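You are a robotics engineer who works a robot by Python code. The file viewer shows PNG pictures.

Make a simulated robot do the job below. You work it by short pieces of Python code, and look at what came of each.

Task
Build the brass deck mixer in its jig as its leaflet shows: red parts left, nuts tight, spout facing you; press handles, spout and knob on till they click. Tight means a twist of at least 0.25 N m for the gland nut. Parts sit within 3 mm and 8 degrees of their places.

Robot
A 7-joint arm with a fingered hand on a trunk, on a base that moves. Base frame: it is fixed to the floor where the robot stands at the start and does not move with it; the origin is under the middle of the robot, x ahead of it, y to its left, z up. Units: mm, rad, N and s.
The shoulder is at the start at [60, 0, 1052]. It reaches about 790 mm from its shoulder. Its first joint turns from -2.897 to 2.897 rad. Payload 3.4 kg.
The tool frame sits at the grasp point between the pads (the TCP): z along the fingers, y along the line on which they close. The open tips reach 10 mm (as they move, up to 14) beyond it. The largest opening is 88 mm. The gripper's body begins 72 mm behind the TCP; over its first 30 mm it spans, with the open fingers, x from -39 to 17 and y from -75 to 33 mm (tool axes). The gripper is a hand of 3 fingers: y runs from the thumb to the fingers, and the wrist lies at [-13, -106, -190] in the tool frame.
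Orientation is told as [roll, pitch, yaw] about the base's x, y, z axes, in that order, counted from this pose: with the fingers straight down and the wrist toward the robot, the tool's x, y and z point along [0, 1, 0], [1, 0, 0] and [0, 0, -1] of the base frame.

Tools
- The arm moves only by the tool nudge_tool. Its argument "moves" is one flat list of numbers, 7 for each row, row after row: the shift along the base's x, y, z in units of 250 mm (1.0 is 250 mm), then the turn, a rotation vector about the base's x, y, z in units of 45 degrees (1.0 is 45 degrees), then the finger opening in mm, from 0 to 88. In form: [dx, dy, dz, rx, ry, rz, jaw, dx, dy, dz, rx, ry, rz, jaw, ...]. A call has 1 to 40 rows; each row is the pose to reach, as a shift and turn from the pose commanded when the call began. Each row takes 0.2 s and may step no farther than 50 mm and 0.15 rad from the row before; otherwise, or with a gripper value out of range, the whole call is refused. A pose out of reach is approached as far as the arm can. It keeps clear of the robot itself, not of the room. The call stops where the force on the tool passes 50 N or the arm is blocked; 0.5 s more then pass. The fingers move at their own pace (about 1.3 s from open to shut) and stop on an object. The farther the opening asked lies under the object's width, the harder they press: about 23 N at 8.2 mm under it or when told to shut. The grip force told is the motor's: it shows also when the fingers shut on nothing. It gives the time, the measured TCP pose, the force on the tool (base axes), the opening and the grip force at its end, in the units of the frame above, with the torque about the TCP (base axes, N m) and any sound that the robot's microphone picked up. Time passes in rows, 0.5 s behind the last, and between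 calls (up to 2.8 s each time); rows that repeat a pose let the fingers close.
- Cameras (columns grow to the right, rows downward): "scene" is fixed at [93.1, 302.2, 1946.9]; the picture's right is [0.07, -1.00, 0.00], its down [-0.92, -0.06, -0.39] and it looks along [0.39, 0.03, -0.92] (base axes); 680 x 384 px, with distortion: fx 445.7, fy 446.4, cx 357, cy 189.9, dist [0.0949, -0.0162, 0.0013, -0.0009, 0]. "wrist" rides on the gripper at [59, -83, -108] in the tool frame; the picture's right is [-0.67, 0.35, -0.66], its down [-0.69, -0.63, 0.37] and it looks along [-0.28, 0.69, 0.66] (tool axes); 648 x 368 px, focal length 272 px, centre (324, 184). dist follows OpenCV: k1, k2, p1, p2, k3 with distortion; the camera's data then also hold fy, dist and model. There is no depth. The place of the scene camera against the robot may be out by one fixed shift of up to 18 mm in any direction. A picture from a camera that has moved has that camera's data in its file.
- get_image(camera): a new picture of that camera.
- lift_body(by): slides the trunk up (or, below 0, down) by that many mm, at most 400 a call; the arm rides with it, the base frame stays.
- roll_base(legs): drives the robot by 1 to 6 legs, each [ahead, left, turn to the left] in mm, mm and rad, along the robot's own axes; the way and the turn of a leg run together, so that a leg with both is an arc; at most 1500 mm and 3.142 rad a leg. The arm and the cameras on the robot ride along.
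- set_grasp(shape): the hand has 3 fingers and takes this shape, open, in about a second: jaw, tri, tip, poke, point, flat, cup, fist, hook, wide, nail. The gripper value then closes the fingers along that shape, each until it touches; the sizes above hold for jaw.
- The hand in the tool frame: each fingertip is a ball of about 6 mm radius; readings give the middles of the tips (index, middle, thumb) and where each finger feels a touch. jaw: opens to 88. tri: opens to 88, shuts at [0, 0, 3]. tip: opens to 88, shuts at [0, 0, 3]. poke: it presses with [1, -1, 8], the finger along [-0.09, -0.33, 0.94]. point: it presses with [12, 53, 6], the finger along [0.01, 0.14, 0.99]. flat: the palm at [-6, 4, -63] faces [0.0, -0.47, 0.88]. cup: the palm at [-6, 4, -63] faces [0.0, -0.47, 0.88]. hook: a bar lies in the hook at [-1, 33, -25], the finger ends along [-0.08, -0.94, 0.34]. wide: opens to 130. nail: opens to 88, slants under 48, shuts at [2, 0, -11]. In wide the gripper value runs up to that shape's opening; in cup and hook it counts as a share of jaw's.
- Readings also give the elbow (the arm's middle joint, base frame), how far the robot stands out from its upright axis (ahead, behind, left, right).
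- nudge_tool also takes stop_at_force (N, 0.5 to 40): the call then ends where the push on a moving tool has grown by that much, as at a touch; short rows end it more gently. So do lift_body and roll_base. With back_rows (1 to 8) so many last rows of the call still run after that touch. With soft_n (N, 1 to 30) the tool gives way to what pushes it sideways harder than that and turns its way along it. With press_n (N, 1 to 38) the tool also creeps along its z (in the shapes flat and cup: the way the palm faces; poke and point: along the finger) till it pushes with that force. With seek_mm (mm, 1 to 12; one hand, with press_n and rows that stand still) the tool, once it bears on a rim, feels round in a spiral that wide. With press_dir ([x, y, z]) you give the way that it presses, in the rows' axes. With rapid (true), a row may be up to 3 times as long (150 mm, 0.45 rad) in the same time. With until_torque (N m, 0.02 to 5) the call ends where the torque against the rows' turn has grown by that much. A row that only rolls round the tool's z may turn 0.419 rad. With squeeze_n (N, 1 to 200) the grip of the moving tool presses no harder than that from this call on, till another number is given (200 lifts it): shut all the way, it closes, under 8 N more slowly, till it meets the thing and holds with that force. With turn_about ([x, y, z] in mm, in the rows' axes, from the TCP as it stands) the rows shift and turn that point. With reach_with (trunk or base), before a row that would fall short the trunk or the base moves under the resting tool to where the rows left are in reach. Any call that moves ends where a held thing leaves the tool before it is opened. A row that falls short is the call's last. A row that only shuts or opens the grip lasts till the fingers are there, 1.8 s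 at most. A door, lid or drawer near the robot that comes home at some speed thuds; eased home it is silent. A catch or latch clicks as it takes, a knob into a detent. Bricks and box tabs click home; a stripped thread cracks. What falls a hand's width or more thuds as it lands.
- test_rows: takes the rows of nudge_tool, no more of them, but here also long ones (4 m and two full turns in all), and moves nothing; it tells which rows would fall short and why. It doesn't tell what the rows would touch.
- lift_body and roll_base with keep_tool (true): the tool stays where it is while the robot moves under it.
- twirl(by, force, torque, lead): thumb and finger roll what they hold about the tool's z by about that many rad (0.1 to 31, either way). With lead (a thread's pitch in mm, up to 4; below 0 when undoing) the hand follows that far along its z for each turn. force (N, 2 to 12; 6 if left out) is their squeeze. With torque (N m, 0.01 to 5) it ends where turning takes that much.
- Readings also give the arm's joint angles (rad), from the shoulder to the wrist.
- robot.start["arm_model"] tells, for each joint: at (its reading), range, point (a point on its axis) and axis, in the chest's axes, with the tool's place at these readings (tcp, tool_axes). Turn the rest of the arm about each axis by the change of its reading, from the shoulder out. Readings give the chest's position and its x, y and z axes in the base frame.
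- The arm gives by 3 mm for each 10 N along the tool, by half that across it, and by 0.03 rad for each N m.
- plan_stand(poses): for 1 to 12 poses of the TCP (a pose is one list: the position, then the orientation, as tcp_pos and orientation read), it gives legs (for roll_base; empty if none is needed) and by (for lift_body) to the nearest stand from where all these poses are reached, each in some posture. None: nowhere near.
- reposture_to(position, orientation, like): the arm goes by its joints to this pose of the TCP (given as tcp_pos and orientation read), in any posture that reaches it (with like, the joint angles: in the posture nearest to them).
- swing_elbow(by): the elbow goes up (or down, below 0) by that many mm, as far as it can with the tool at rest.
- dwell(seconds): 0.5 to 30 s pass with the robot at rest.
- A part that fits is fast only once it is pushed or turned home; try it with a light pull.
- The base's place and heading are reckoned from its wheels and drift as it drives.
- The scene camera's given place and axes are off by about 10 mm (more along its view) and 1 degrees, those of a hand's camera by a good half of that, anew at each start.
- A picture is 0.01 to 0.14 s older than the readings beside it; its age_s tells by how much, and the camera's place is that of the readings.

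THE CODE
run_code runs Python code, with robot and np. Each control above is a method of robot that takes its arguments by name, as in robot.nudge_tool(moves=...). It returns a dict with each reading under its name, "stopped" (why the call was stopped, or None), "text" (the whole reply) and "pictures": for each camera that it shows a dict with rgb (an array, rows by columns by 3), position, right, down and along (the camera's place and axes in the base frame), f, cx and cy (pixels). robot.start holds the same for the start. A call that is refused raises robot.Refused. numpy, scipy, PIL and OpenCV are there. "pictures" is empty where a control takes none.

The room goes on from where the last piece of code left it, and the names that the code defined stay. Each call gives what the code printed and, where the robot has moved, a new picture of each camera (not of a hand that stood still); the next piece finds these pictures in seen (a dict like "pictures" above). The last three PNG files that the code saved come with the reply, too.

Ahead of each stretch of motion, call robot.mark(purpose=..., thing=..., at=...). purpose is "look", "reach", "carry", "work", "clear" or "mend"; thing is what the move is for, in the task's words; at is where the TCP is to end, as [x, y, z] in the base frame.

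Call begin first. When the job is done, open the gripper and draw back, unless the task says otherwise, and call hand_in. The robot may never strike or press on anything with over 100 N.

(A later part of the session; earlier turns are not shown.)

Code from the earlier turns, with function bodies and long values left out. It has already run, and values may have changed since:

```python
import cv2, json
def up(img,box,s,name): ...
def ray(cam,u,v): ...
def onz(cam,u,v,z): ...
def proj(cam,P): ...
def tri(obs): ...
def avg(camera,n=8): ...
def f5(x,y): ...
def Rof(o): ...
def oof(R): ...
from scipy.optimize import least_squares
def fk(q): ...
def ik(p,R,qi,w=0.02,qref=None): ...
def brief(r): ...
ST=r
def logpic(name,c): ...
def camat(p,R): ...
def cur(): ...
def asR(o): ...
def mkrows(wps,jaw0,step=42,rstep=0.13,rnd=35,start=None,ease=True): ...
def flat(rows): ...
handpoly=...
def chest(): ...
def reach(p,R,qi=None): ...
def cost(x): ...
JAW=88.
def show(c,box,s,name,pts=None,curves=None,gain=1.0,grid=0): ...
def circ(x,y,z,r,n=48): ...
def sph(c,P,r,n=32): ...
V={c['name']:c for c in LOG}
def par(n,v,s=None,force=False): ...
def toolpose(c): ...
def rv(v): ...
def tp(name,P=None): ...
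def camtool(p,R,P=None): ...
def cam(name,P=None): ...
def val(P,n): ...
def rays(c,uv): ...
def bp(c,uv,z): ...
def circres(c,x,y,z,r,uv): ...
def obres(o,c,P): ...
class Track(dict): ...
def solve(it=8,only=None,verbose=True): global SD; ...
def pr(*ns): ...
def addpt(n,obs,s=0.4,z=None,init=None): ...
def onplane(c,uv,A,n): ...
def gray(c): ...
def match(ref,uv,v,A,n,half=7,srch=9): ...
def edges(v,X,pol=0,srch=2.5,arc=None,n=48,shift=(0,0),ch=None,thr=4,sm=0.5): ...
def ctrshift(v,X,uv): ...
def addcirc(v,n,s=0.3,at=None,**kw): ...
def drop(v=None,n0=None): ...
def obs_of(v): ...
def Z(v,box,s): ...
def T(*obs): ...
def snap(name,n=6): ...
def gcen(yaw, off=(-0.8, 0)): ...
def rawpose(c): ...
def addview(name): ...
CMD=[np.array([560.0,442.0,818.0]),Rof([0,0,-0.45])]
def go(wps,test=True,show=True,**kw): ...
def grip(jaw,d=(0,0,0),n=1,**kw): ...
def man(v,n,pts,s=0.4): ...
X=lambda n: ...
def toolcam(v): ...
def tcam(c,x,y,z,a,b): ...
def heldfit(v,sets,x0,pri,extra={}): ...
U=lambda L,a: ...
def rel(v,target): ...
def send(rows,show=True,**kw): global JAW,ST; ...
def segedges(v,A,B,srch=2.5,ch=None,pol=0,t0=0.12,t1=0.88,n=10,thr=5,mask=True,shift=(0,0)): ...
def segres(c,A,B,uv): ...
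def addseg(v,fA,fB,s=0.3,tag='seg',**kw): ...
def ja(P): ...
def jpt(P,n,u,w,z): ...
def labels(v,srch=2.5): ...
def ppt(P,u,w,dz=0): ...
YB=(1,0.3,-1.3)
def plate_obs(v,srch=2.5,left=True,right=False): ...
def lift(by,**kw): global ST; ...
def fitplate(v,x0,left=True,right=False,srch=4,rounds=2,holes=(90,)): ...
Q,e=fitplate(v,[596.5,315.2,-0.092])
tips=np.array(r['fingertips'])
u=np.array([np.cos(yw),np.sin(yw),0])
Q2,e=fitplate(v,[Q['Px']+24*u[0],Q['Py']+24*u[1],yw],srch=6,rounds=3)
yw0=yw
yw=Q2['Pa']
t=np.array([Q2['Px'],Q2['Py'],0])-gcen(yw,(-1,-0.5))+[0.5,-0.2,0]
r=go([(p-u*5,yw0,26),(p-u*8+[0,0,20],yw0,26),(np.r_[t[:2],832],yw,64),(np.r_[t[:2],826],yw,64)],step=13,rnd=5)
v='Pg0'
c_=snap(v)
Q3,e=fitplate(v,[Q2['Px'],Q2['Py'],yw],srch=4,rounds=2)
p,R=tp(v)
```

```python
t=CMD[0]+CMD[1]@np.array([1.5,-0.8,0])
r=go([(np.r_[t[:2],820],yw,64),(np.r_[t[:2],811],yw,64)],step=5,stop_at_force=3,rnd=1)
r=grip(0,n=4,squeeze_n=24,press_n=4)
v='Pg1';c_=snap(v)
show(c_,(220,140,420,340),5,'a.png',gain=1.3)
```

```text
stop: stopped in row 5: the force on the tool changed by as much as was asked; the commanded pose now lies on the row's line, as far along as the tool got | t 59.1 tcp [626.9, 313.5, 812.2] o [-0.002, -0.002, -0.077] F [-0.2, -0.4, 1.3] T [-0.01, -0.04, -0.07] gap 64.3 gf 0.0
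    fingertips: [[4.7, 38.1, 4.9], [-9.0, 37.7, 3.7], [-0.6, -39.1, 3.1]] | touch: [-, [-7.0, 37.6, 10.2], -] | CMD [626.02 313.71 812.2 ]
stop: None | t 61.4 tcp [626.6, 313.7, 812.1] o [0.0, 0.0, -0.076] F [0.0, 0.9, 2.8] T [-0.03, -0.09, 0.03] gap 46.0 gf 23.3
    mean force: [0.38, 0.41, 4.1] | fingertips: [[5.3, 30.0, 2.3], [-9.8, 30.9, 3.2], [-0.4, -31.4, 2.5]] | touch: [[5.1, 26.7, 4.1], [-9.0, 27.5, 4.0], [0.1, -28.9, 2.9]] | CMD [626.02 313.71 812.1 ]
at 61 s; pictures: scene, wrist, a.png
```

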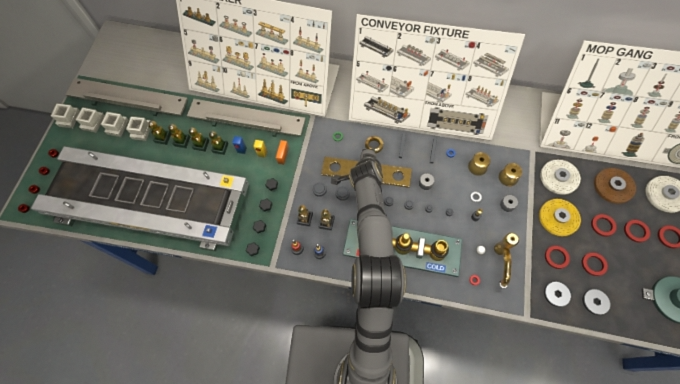

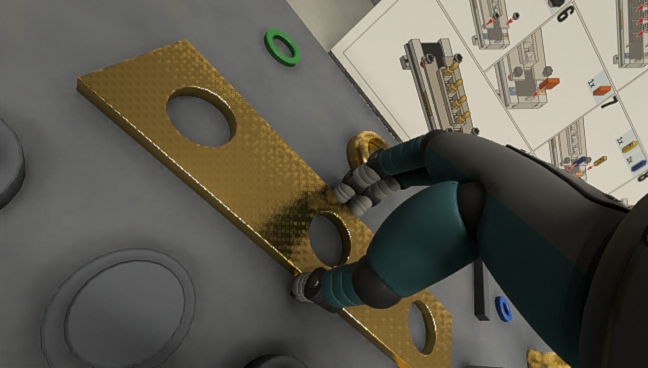

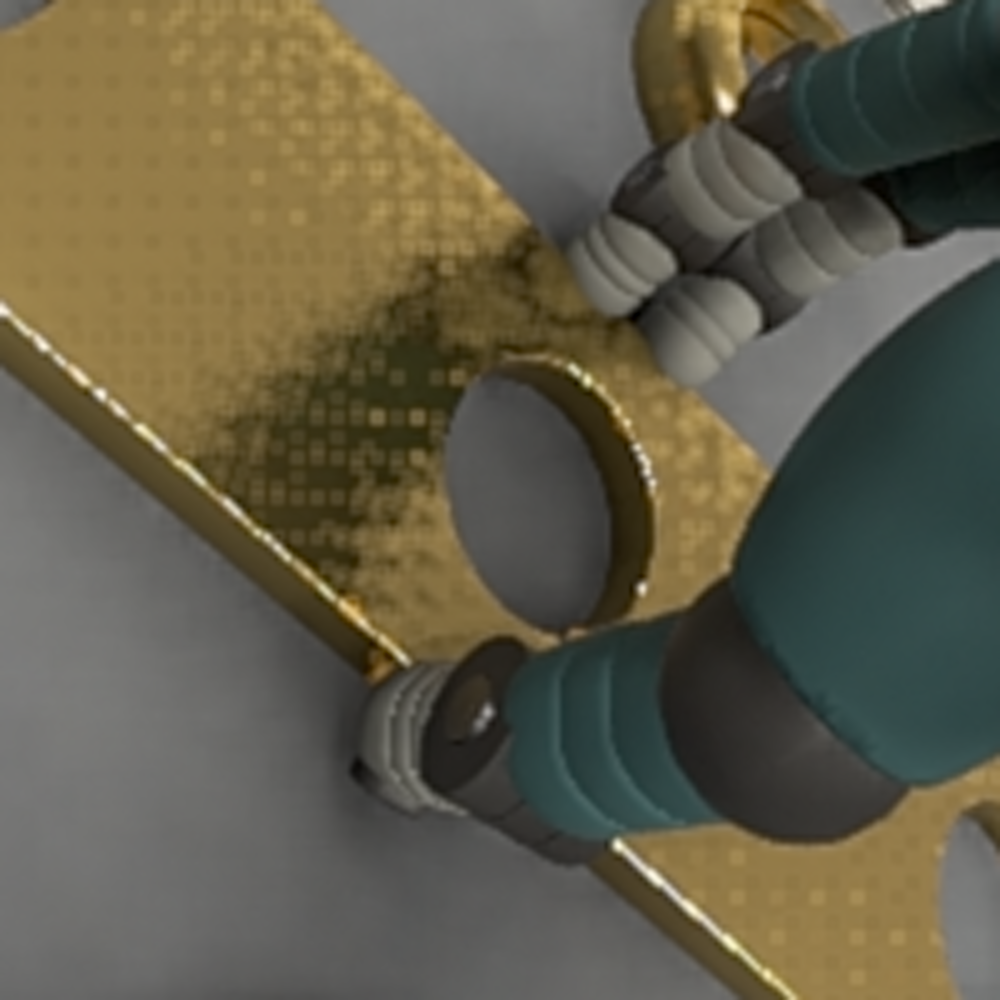

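```python
robot.mark(purpose='carry',thing='deck plate',at=[414,203,860])
p=CMD[0].copy()
r=go([(p+[0,0,30],yw,0)],step=8)
v='Pg2';c_=snap(v)
def plate_in_tool(v,x0,srch=4,rounds=3):
    c=toolcam(v); x=np.array(x0,float); w,l,t=27.9,124.8,7.0
    def pt(x,u,s,dz): return x[:3]+rv(x[3:6])@np.array([s,u,dz])
    def hole(x,s,dz,r): return np.array([pt(x,a,s+b,dz) for a,b,_ in circ(0,0,0,r,n=48)])
    def pc(x):
        M=rv(x[3:6]).T; d=dict(c); d['position']=M@(c['position']-x[:3])
        for k in('right','down','along'): d[k]=M@c[k]
        return d
    for k in range(rounds):
        S=[];H=[]
        for A,B,kw in [((w,l,0),(w,10,0),dict(ch=YB,thr=8)),((-w,l,t),(-w,10,t),dict(ch=YB,thr=6)),((w,l,0),(-w,l,0),dict(ch=YB,thr=8)),((w,-l,0),(-w,-l,0),dict(ch=YB,thr=8)),((-w,-l,t),(-w,-40,t),dict(ch=YB,thr=6))]:
            e=segedges(c,pt(x,*A),pt(x,*B),srch=srch,n=14,**kw)
            if len(e)>2: S.append((A,B,e))
        for s_,arc in((90,(50,190)),(0,(110,230)),(-90,(90,190))):
            e=edges(pc(x),(s_,0,0,15.5),pol=1,ch=YB,srch=srch,arc=arc,thr=8)
            e=np.array([q for q in e if cv2.pointPolygonTest(handpoly,tuple(map(float,q)),True)<-3]).reshape(-1,2)
            if len(e)>2: H.append((s_,e))
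        def f(x): return np.concatenate([segres(c,pt(x,*A),pt(x,*B),e) for A,B,e in S]+[circres(pc(x),s_,0,0,15.5,e) for s_,e in H]+[(x[:3]-x0[:3])/3])
        s=least_squares(f,x,loss='soft_l1',f_scale=0.4,x_scale=[1,1,1,.01,.01,.01]); x=s.x; srch=2.2
    print('plate in tool',x[:3],x[3:]*1000,'rms',np.sqrt(np.mean(s.fun**2)).round(2),[len(e) for _,_,e in S],[len(e) for _,e in H])
    return x,np.vstack([e for _,_,e in S]+[e for _,e in H]),[proj(c,hole(x,s_,0,15.5)) for s_ in(90,0,-90)],pt
x,e,hs,ptf=plate_in_tool(v,np.array([-1,-0.8,1,0,0,0.]))
show(c_,(30,0,480,368),3,'a.png',gain=1.3,curves=[e]+hs)
```

```text
stop: stopped in row 5: the held thing left the tool; the commanded pose is now the measured one | t 62.8 tcp [626.3, 313.6, 827.5] o [-0.001, 0.0, -0.077] F [0.1, 0.0, -0.3] T [-0.01, 0.02, 0.0] gap 8.3 gf 0.1
    fingertips: [[5.8, 11.1, 5.0], [-8.2, 12.9, 4.1], [0.1, -10.9, 3.1]] | CMD [626.02 313.71 827.48]
plate in tool [-1.  -0.8  1. ] [ 13.28 143.72 -70.61] rms 0.0 [] []
Traceback (most recent call last):
  File "code50", line 27, in <module>
    x,e,hs,ptf=plate_in_tool(v,np.array([-1,-0.8,1,0,0,0.]))
               ~~~~~~~~~~~~~^^^^^^^^^^^^^^^^^^^^^^^^^^^^^^^^
  File "code50", line 26, in plate_in_tool
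    return x,np.vstack([e for _,_,e in S]+[e for _,e in H]),[proj(c,hole(x,s_,0,15.5)) for s_ in(90,0,-90)],pt
             ~~~~~~~~~^^^^^^^^^^^^^^^^^^^^^^^^^^^^^^^^^^^^^
ValueError: need at least one array to concatenate
at 63 s; pictures: scene, wrist
```

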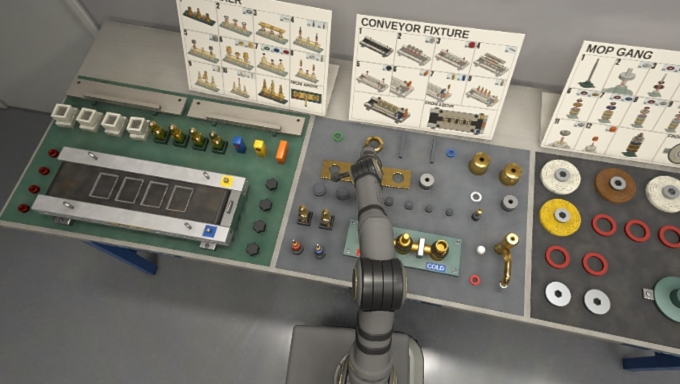

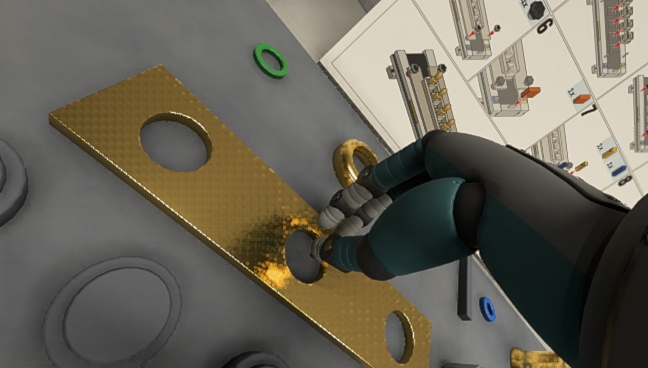

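```python
Q4,e=fitplate('Pg2',[Q3['Px']-5,Q3['Py'],yw],srch=7,rounds=3)
x,e,hs,ptf=plate_in_tool('Pg1',np.array([-1,-0.8,1,0,0,0.]))
c=toolcam('Pg1'); a=Z('Pg1',(220,140),5)
def onx(c,uv,x): return onplane(c,uv,np.array([x,0,0.]),np.array([1.,0,0]))[0]
print('thumb pin',onx(c,a(470,705)[1:],7),'ball',onx(c,a(405,735)[1:],0),'nail',onx(c,a(355,765)[1:],3))
print('index pin',onx(c,a(645,185)[1:],11),'ball',onx(c,a(610,275)[1:],5))
for vv in ['Pg1','Ppush2']:
    c=toolcam(vv)
show(toolcam('Pg1'),(270,165,390,315),8,'a.png',gain=1.5,curves=[proj(toolcam('Pg1'),[ptf(x,0,0,0)+rv(x[3:])@np.array([q[0],q[1],dz]) for q in circ(0,0,0,15.6,n=72)]) for dz in (0,6)]+[proj(toolcam('Pg1'),[ptf(x,-27.9,s,dz) for s in np.arange(-30,30,2)]) for dz in (0,6)])
show(toolcam('Pg1'),(60,30,260,190),6,'b.png',gain=1.5,curves=[proj(toolcam('Pg1'),[ptf(x,q[1],90+q[0],dz) for q in circ(0,0,0,15.6,n=72)]) for dz in (0,6)]+[proj(toolcam('Pg1'),[ptf(x,-27.9,s,dz) for s in np.arange(40,125,2)]) for dz in (0,6)])
```

```text
[621.23 312.62] -0.0584 rms 0.07 [14, 14]
plate in tool [-1.47  0.15  1.98] [-2.27  5.25 -4.9 ] rms 0.28 [14, 14, 14] [16, 12]
thumb pin [  7.   -35.59 -14.18] ball [  0.   -31.23   6.13] nail [  3.   -36.32   7.11]
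index pin [11.   35.49 -9.32] ball [ 5.   29.53 -0.26]
at 63 s; pictures: a.png, b.png
```

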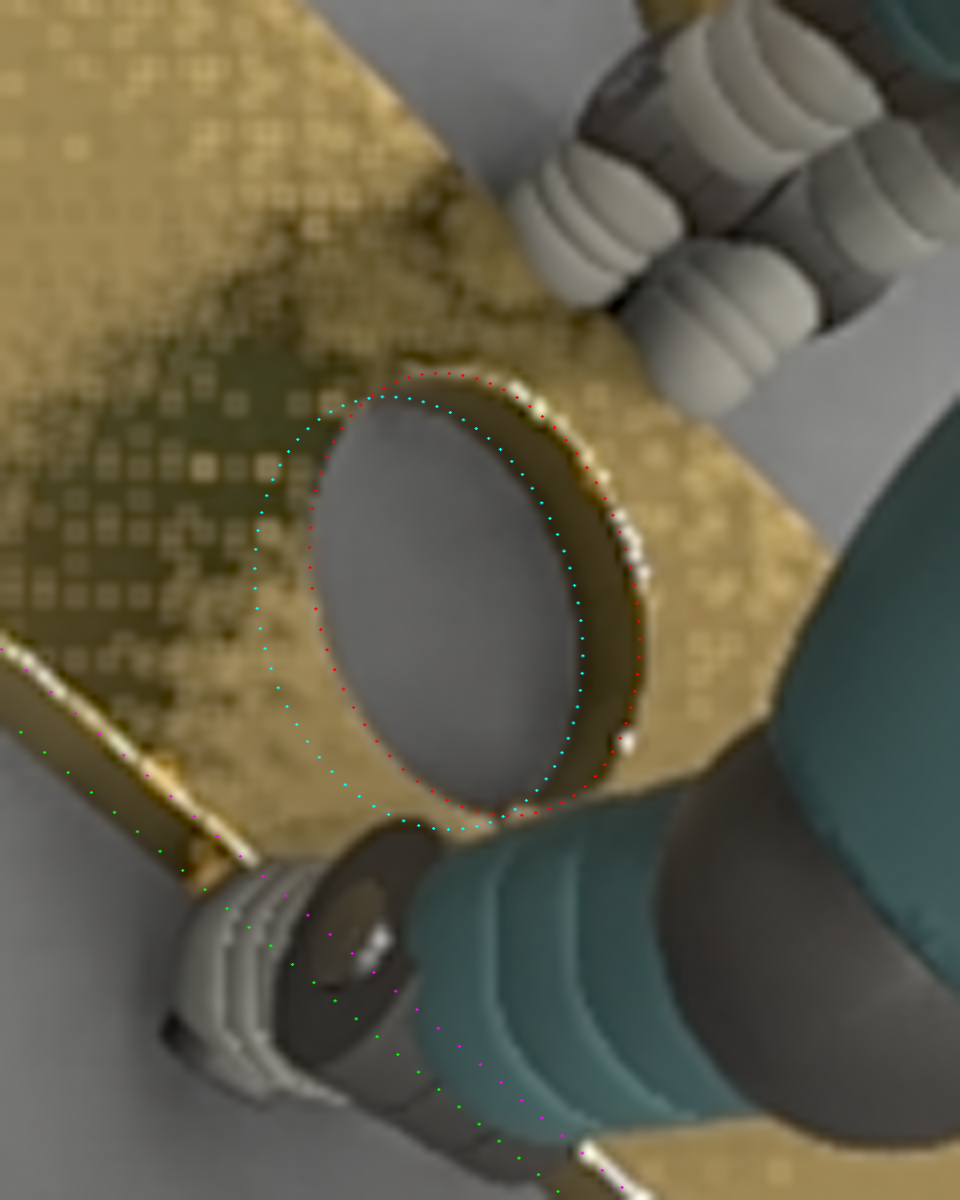

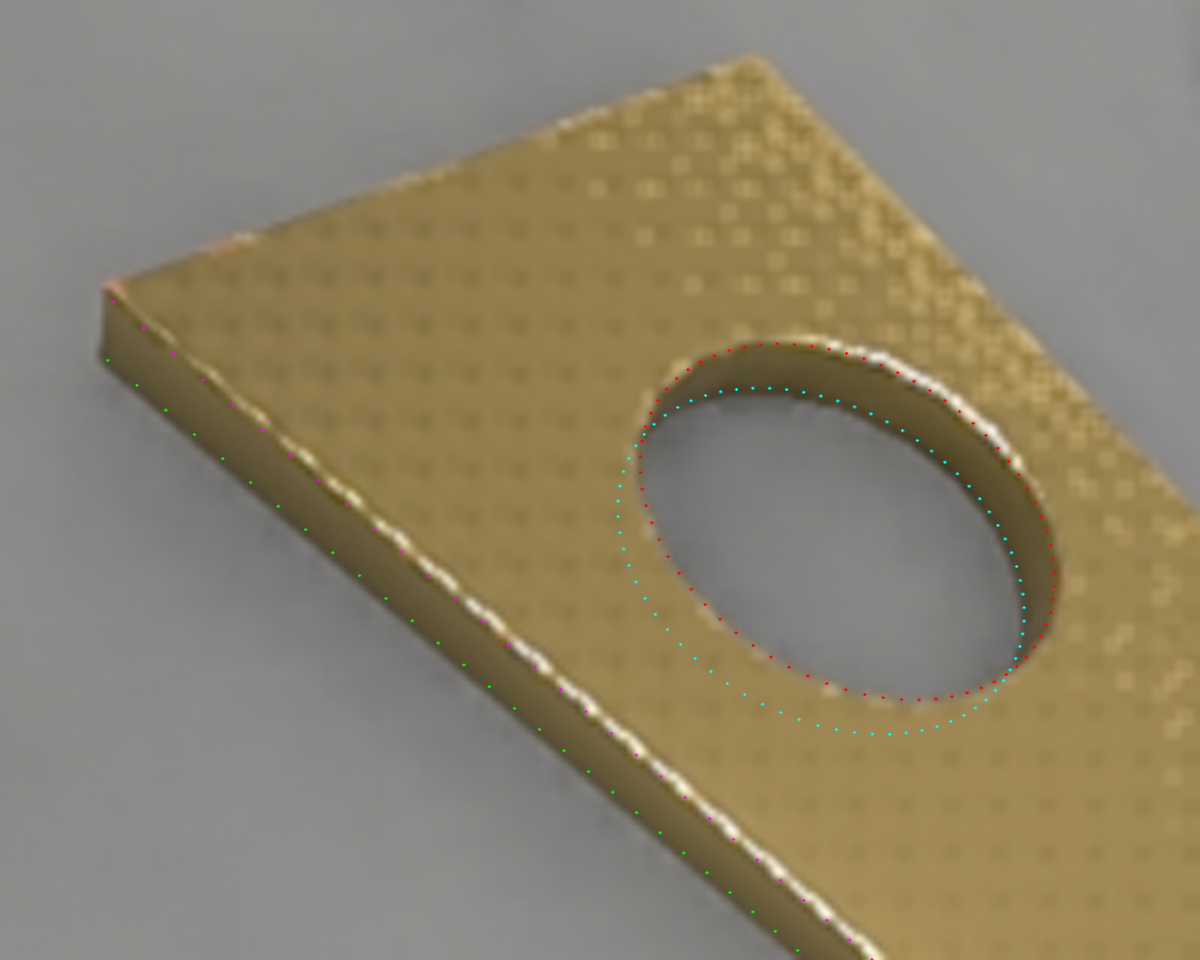

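```python
robot.mark(purpose='mend',thing='deck plate',at=[621,312,803])
yw=Q4['Pa']
r=go([([Q4['Px']+0.3,Q4['Py']-1.0,838],yw,50)],step=12,jaw0=20,show=False)
def shape(s):
    global ST,JAW
    r=robot.set_grasp(shape=s); ST=r; JAW=88.; brief(r); print(r['fingertips']); return r
r=shape('nail')
r=go([(CMD[0]+[0,0,-8],yw,62)],step=8,jaw0=62,hold=2)
v='N62';c_=snap(v)
show(c_,(250,130,430,340),5,'a.png',gain=1.5)
```

```text
stop: None | t 64.8 tcp [621.6, 311.7, 838.5] o [-0.002, -0.001, -0.059] F [-0.7, -0.4, 0.0] T [-0.04, -0.01, -0.01] gap 75.0 gf 0.1
[[0.1, 48.9, 2.2], [-7.1, -2.7, -38.0], [0.4, -50.8, 1.2]]
stop: None | t 66.2 tcp [621.3, 312.0, 830.8] o [-0.002, -0.001, -0.059] F [-0.4, 0.1, 0.2] T [-0.01, -0.01, -0.01] gap 62.5 gf 0.1
    mean force: [0.0, -0.25, 0.16] | fingertips: [[0.1, 35.9, -2.5], [-6.8, -2.9, -40.0], [-0.2, -35.8, -1.8]] | CMD [621.53 311.62 830.  ]
at 66 s; pictures: scene, wrist, a.png
```

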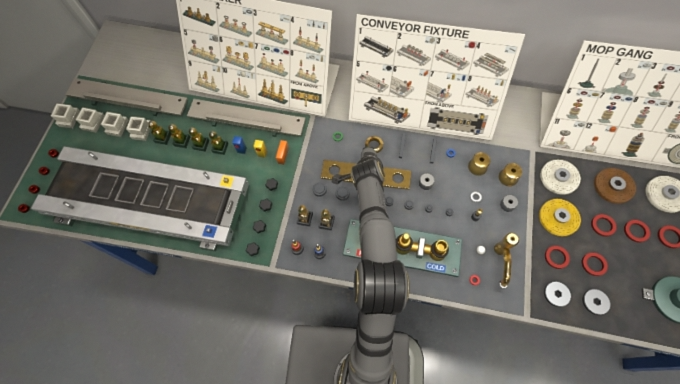

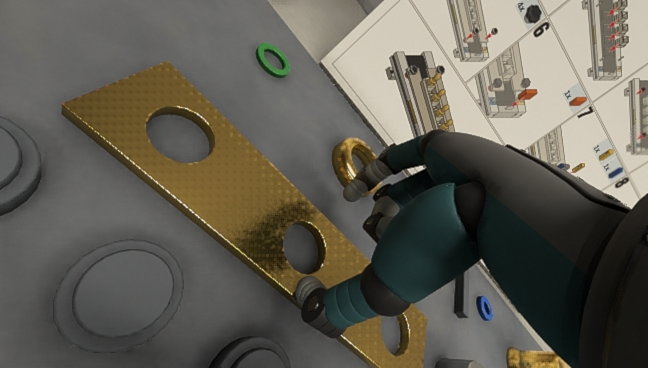

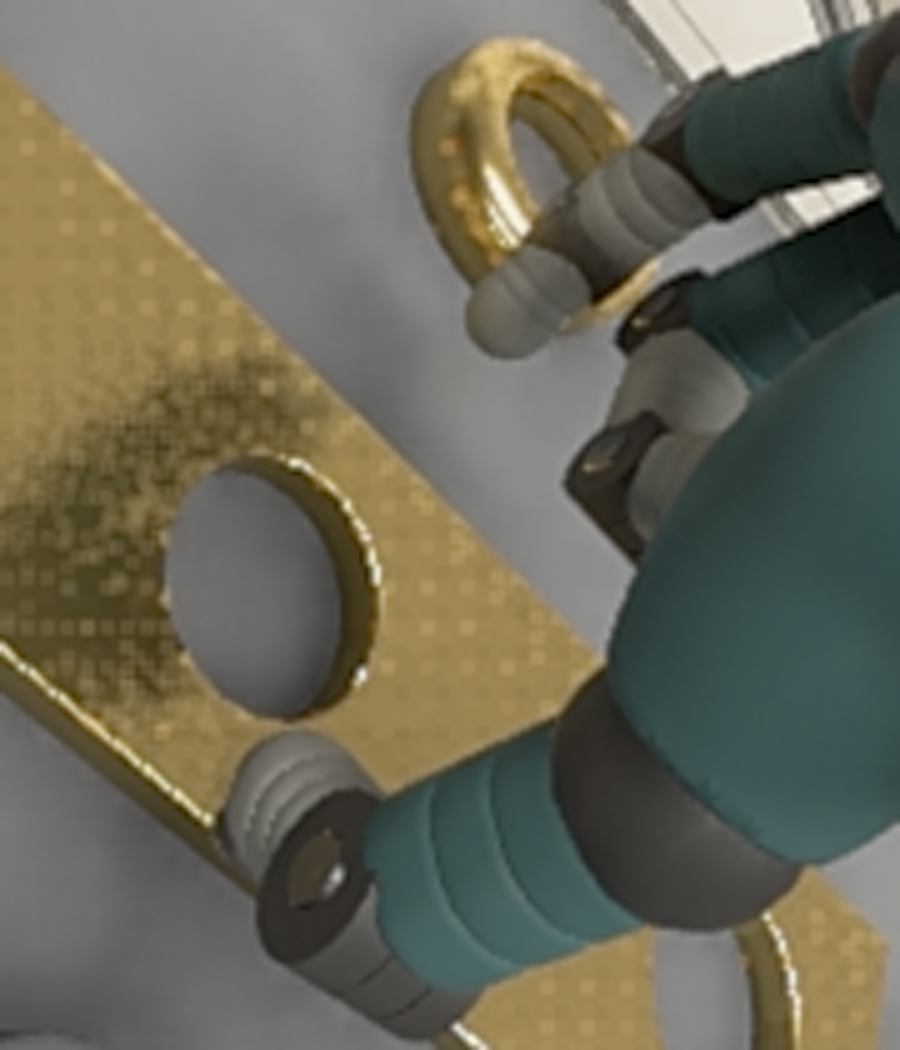

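```python
addcirc(v,('g2x','g2y','gz','bossr'),pol=-1,srch=2.5,arc=(140,330),thr=2); solve(it=3,verbose=False)
Q5,e=fitplate(v,[Q4['Px'],Q4['Py'],yw],srch=4,rounds=2)
p,R=tp(v); h=R.T@(ppt(Q5,0,0)-p); print('plate in tool',h,oof(R),p,CMD[0])
t=CMD[0]+CMD[1]@np.array([h[0]-0.1,h[1]-0.3,0])
r=go([(np.r_[t[:2],818],yw,61),(np.r_[t[:2],803],yw,61)],step=5,stop_at_force=4,rnd=1)
v='N2';c_=snap(v)
show(c_,(250,150,410,340),5,'a.png',gain=1.5)
x,e,hs,ptf=plate_in_tool(v,np.array([0,0,-2,0,0,0.]))
```

```text
[620.79 312.83] -0.0578 rms 0.11 [14, 14]
plate in tool [ 0.95  0.49 19.19] [-0.   -0.   -0.06] [620.24 311.96 830.65] [621.53 311.62 830.  ]
stop: stopped in row 7: the force on the tool changed by as much as was asked; the commanded pose now lies on the row's line, as far along as the tool got | t 68.3 tcp [620.3, 313.7, 807.3] o [-0.002, 0.001, -0.059] F [-1.7, 0.3, 1.8] T [0.01, 0.04, 0.02] gap 60.8 gf 0.0
    fingertips: [[0.3, 36.6, -2.9], [-7.1, -2.9, -39.2], [-0.3, -37.8, -3.4]] | touch: [-, -, [-2.2, -34.6, -0.5]] | CMD [621.77 312.46 807.28]
plate in tool [ 0.09 -3.06 -4.11] [-5.2   5.13 -2.57] rms 0.32 [14, 14, 14] [16, 12]
at 68 s; pictures: scene, wrist, a.png
```

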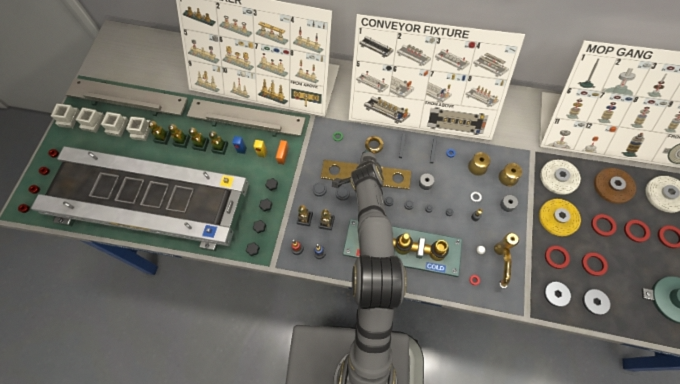

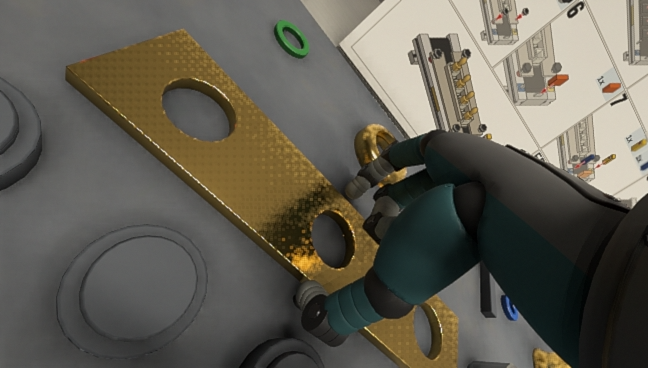

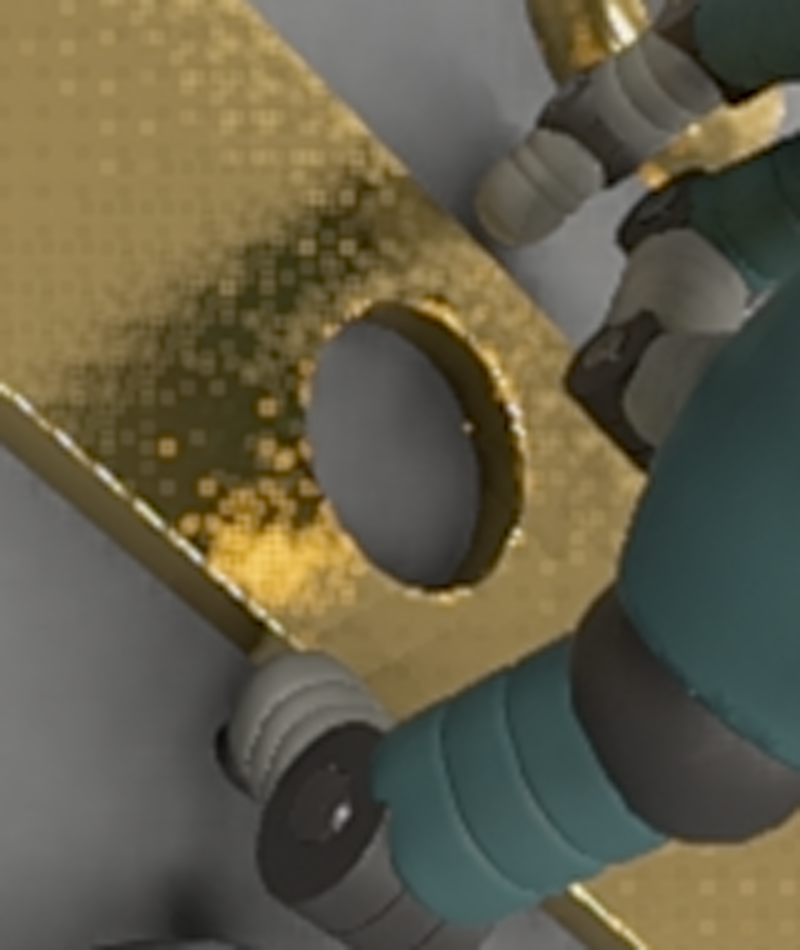

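```python
d=CMD[1]@np.array([0,-2.2,0])
r=grip(57,d=d,n=5,press_n=6,squeeze_n=15)
r=grip(0,n=6,press_n=6,squeeze_n=15)
v='N3';c_=snap(v)
show(c_,(250,150,410,340),5,'a.png',gain=1.5)
x,e,hs,ptf=plate_in_tool(v,np.array([0,0,-5,0,0,0.]))
```

```text
stop: None | t 70.0 tcp [618.9, 313.5, 805.7] o [-0.002, -0.001, -0.059] F [-3.5, 0.7, 5.5] T [0.02, 0.04, -0.03] gap 58.5 gf 5.1
    mean force: [-2.68, 0.48, 4.61] | fingertips: [[0.1, 29.4, -4.0], [-7.0, -1.7, -49.6], [0.3, -35.3, -5.0]] | touch: [[1.2, 27.0, -1.4], -, [-1.7, -32.0, -0.7]] | CMD [619.58 312.59 805.7 ]
stop: None | t 71.5 tcp [619.8, 313.4, 804.2] o [-0.005, -0.001, -0.062] F [-2.2, -0.1, 6.9] T [-0.02, 0.12, -0.02] gap 56.6 gf 15.2
    mean force: [-2.32, 0.0, 4.77] | fingertips: [[-0.5, 28.4, -5.6], [-7.0, -1.7, -49.6], [0.2, -34.4, -6.7]] | touch: [[1.3, 25.9, -3.4], -, [-0.8, -30.5, -2.4]] | CMD [619.58 312.59 804.2 ]
plate in tool [ 0.41 -1.35 -6.64] [-3.35  5.08 -4.14] rms 0.35 [14, 14, 14] [16, 12]
at 72 s; pictures: scene, wrist, a.png
```

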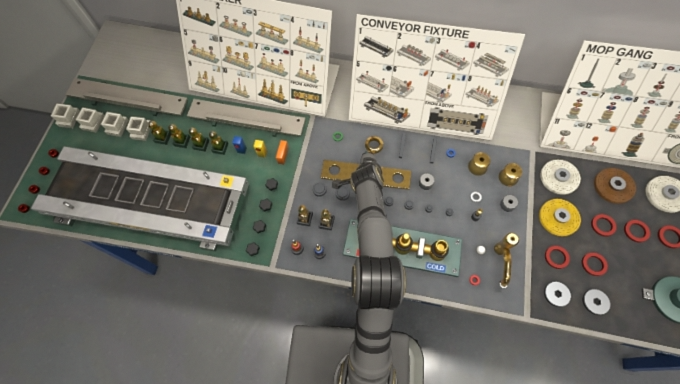

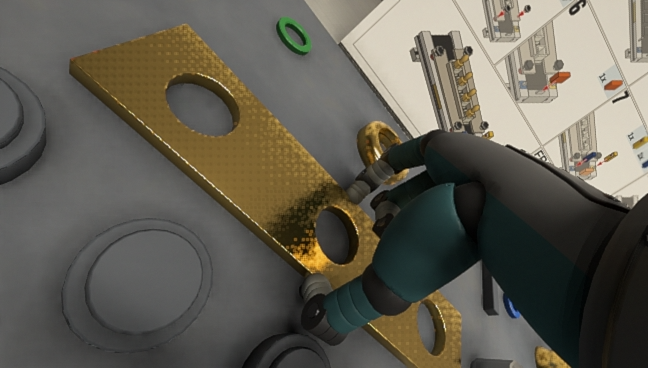

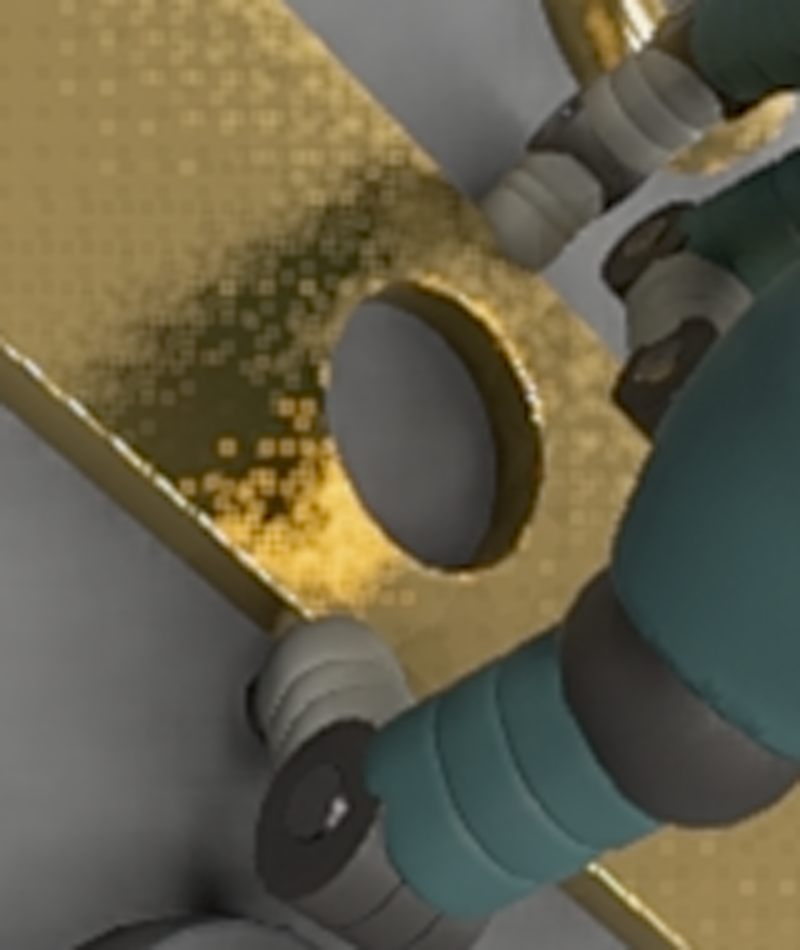

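```python
robot.mark(purpose='mend',thing='deck plate',at=[551,342,818])
p=CMD[0].copy()
r=go([(p+[0,0,24],yw,0)],step=5)
v='N4';c_=snap(v)
show(c_,(250,150,410,340),5,'a.png',gain=1.5)
try: x,e,hs,ptf=plate_in_tool(v,np.array([0,-1,-6,0,0,0.]),srch=6)
except Exception as ex: print(ex)
```

```text
stop: stopped in row 6: the held thing left the tool; the commanded pose is now the measured one | t 73.1 tcp [621.0, 312.3, 819.8] o [-0.001, 0.0, -0.06] F [0.1, 0.5, -0.5] T [-0.03, 0.0, 0.01] gap 18.6 gf 15.2
    fingertips: [[4.5, 9.2, -14.7], [-7.0, -1.7, -49.6], [2.1, -10.3, -15.0]] | CMD [619.58 312.59 819.8 ]
plate in tool [ 0. -1. -6.] [0. 0. 0.] rms 0.0 [] []
need at least one array to concatenate
at 74 s; pictures: scene, wrist, a.png
```

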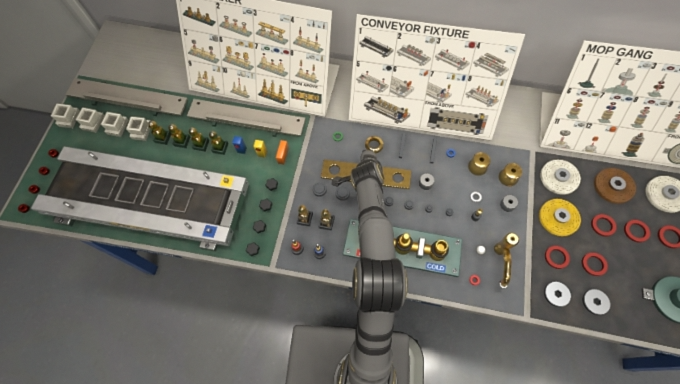

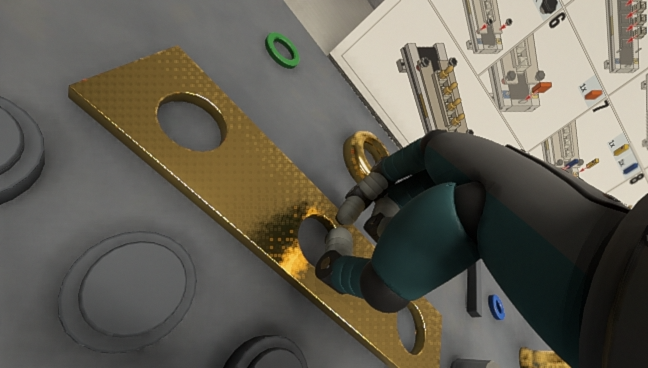

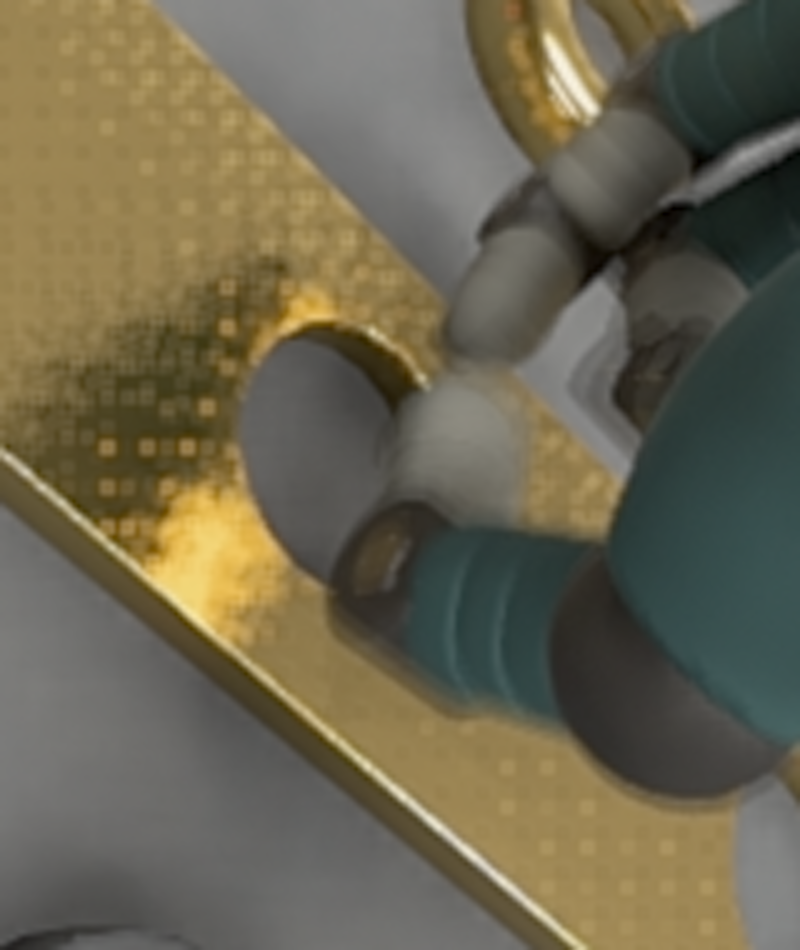

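```python
par('tierr',20);par('tierz',814.5);par('matz',804.2)
a=Z('g3near',(210,20),4)
man('g3near',('g2x','g2y','matz','tierr'),[a(3,590),a(30,645),a(80,680),a(135,690)],s=0.4)
man('g3near',('g2x','g2y','tierz','tierr'),[a(17,530),a(30,585),a(75,637),a(135,662),a(200,655),a(250,600),a(253,560),a(215,485),a(120,436),a(50,452)],s=0.4)
a=Z('g2near',(130,130),4)
man('g2near',('g1x','g1y','matz','tierr'),[a(396,110),a(415,165),a(465,212),a(520,227)],s=0.4)
man('g2near',('g1x','g1y','tierz','tierr'),[a(422,70),a(437,135),a(485,188),a(550,208),a(605,185),a(628,130)],s=0.4)
solve(it=4); pr('tierr','tierz','matz','gz','plz')
c_=cam('g3near')
par('s1x',539);par('s1y',244)
print('s1',T(('S',305+1012/12-.46,125+905/12-.46),('pL1',90+790/4-.38,603/4-.38),('pM1',150+833/5-.4,130+262/5-.4),('g3near',130+950/4-.38,130+790/4-.38)))
show(c_,(195,110,400,360),5,'a.png',gain=1.4,curves=[proj(c_,circ(*X(n),n=70)) for n in [('g2x','g2y','matz','tierr'),('g2x','g2y','tierz','tierr'),('g2x','g2y','gz','bossr')]])
v='N5';c_=snap(v)
addcirc(v,('g2x','g2y','gz','bossr'),pol=-1,srch=2.5,arc=(140,330),thr=2); solve(it=3,verbose=False)
Q6,e=fitplate(v,[619.5,313,yw],srch=5,rounds=3)
show(cam(v),(270,150,420,320),6,'b.png',gain=1.5); print(tp(v)[0],CMD[0])
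```

```text
chi 189.4 n 188
 big g3near circ ('g2x', 'g2y', 'tierz', 'tierr') 4.5
tierr=18.96±0.1  tierz=812.8±1.1  matz=803.4±1.1  gz=817.0±1.1  plz=811.4±1.1
s1 (array([539.53, 244.32, 815.8 ]), [0.6, 0.2, 0.8, 0.4])
[617.69 312.71] -0.0585 rms 0.19 [14, 14, 14]
[619.59 312.4  818.47] [619.58 312.59 819.8 ]
at 74 s; pictures: a.png, b.png
```

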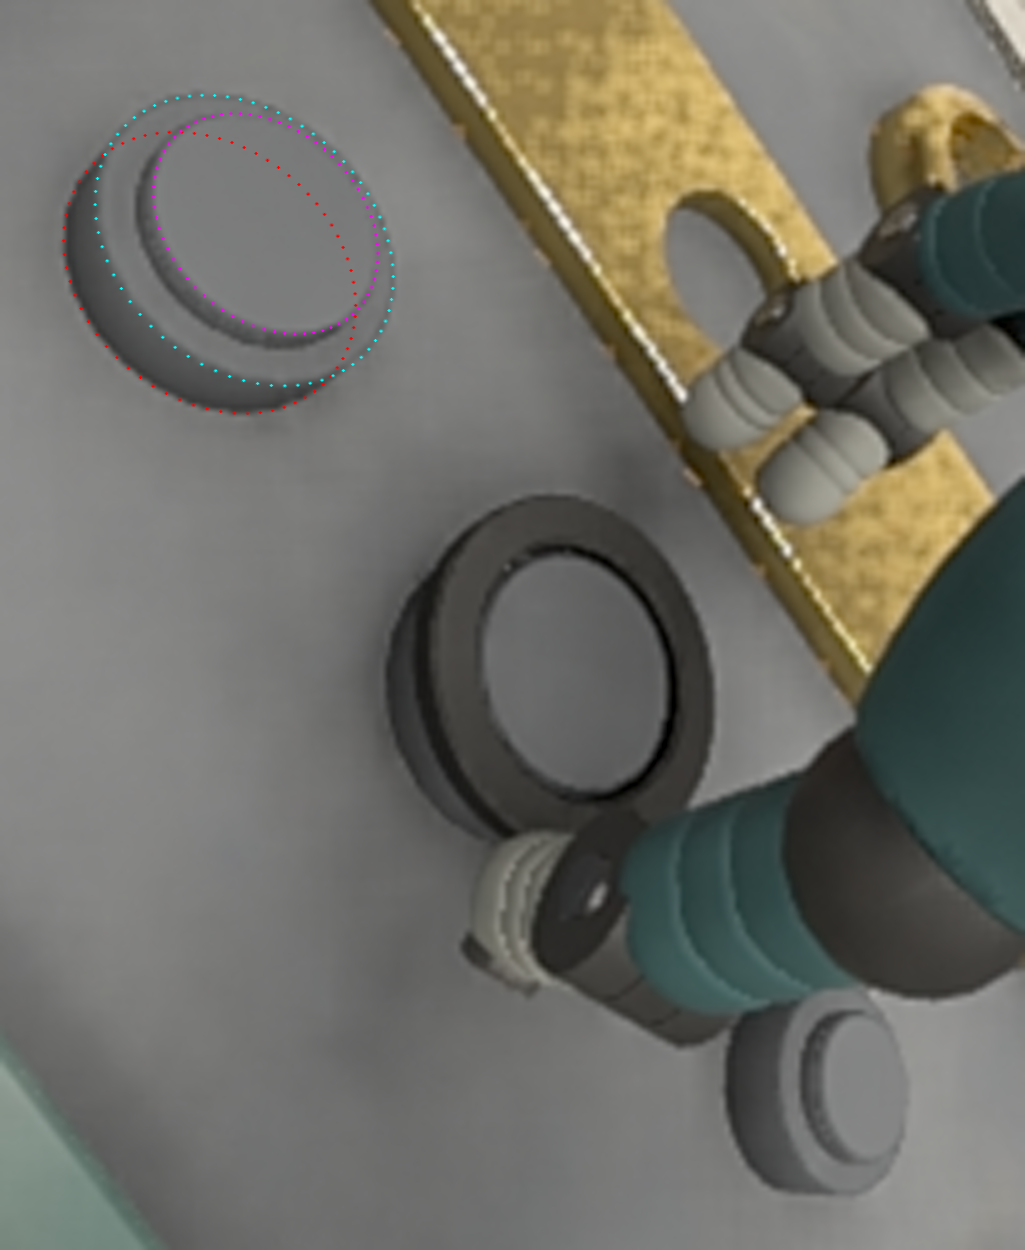

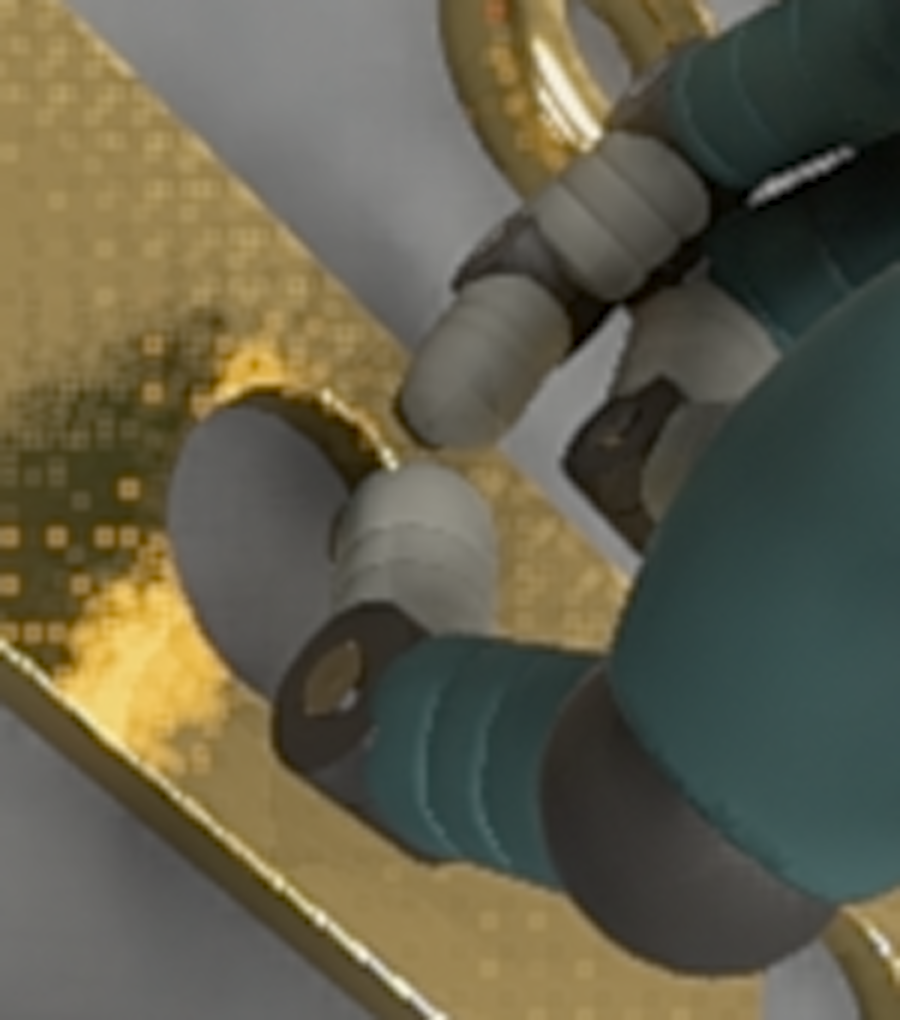

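```python
c=toolcam('N5'); a=Z('N5',(270,150),6)
for x_ in (7,9,11): print('thumb pin',onx(c,a(335,678)[1:],x_))
print('thumb ball',onx(c,a(425,522)[1:],2),'index ball',onx(c,a(455,395)[1:],4),'index pin',onx(c,a(490,258)[1:],10))
r=robot.test_rows(moves=[0,0,0,0,0,0,22]); print(r['text'])
S2=avg('scene',4); V['S2']=S2
print(bp(cam('S2'),[(374,144.3)],811))
print(tri([(cam('N62'),250+545/5-.4,130+185/5-.4),(cam('N5'),368,157),(cam('S'),305+832/12-.46,125+235/12-.46)]))
```

```text
thumb pin [  7.   -26.9  -17.05]
thumb pin [  9.   -29.04 -20.22]
thumb pin [ 11.   -31.18 -23.38]
thumb ball [  2.    -6.29 -12.52] index ball [  4.     7.2  -12.18] index pin [ 10.    16.86 -18.02]
every row is in reach
fingertips at the last pose, as now bent (base frame): [[628.0, 315.0, 830.0], [616.0, 306.0, 859.0], [611.0, 315.0, 831.0]]
[[711.34 295.76 811.  ]]
(array([714.05, 296.99, 808.5 ]), [1.2, 2.2, 1.1])
at 74 s; pictures: scene, wrist
```

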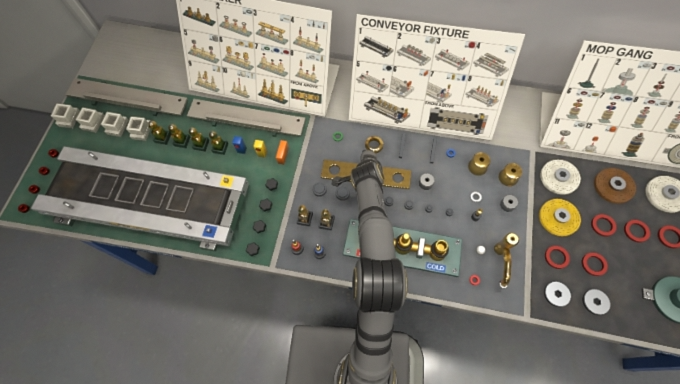

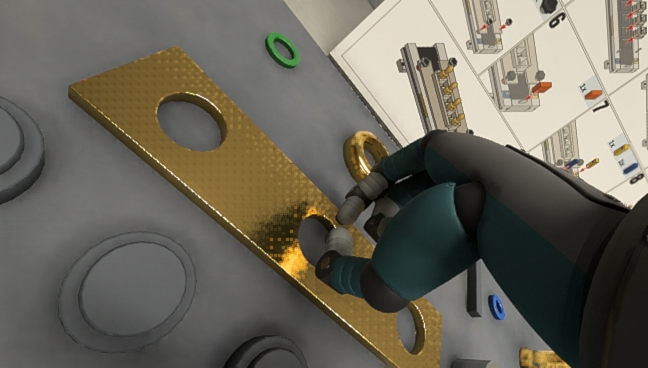

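```python
robot.mark(purpose='mend',thing='deck plate',at=[570,348,822])
yw=Q6['Pa']; Rr=Rof([0,0.15,yw]); ix=np.array([0.1,48.9,2.2])
hc=ppt(Q6,-1,0)
def tcp_for(pt,R,off): return np.array(pt,float)-R@np.array(off,float)
t=tcp_for([hc[0],hc[1],826],Rr,ix); print(t)
r=go([(CMD[0]+[-10,0,14],yw,60),(t,Rr,88)],step=14,rnd=6,hold=1)
r=go([(tcp_for([hc[0],hc[1],810.5],Rr,ix),Rr,88)],step=5,stop_at_force=3)
v='N6';c_=snap(v)
show(c_,(250,100,450,330),5,'a.png',gain=1.4)
```

```text
[568.74 315.48 835.48]
stop: None | t 75.7 tcp [569.5, 316.3, 835.9] o [-0.004, 0.144, -0.061] F [0.7, 0.1, -0.7] T [0.0, -0.01, 0.0] gap 83.5 gf 0.0
    fingertips: [[-0.3, 49.8, 2.8], [-7.7, -3.2, -39.9], [-0.1, -48.7, 2.2]] | CMD [568.74 315.48 835.48]
stop: None | t 77.2 tcp [569.2, 314.6, 819.3] o [-0.004, 0.145, -0.061] F [-0.5, 0.3, -0.2] T [0.03, -0.04, -0.01] gap 83.5 gf 0.0
    fingertips: [[0.8, 48.6, 2.4], [-7.7, -3.2, -39.9], [0.4, -50.0, 0.3]] | CMD [568.74 315.48 819.98]
at 77 s; pictures: scene, wrist, a.png
```

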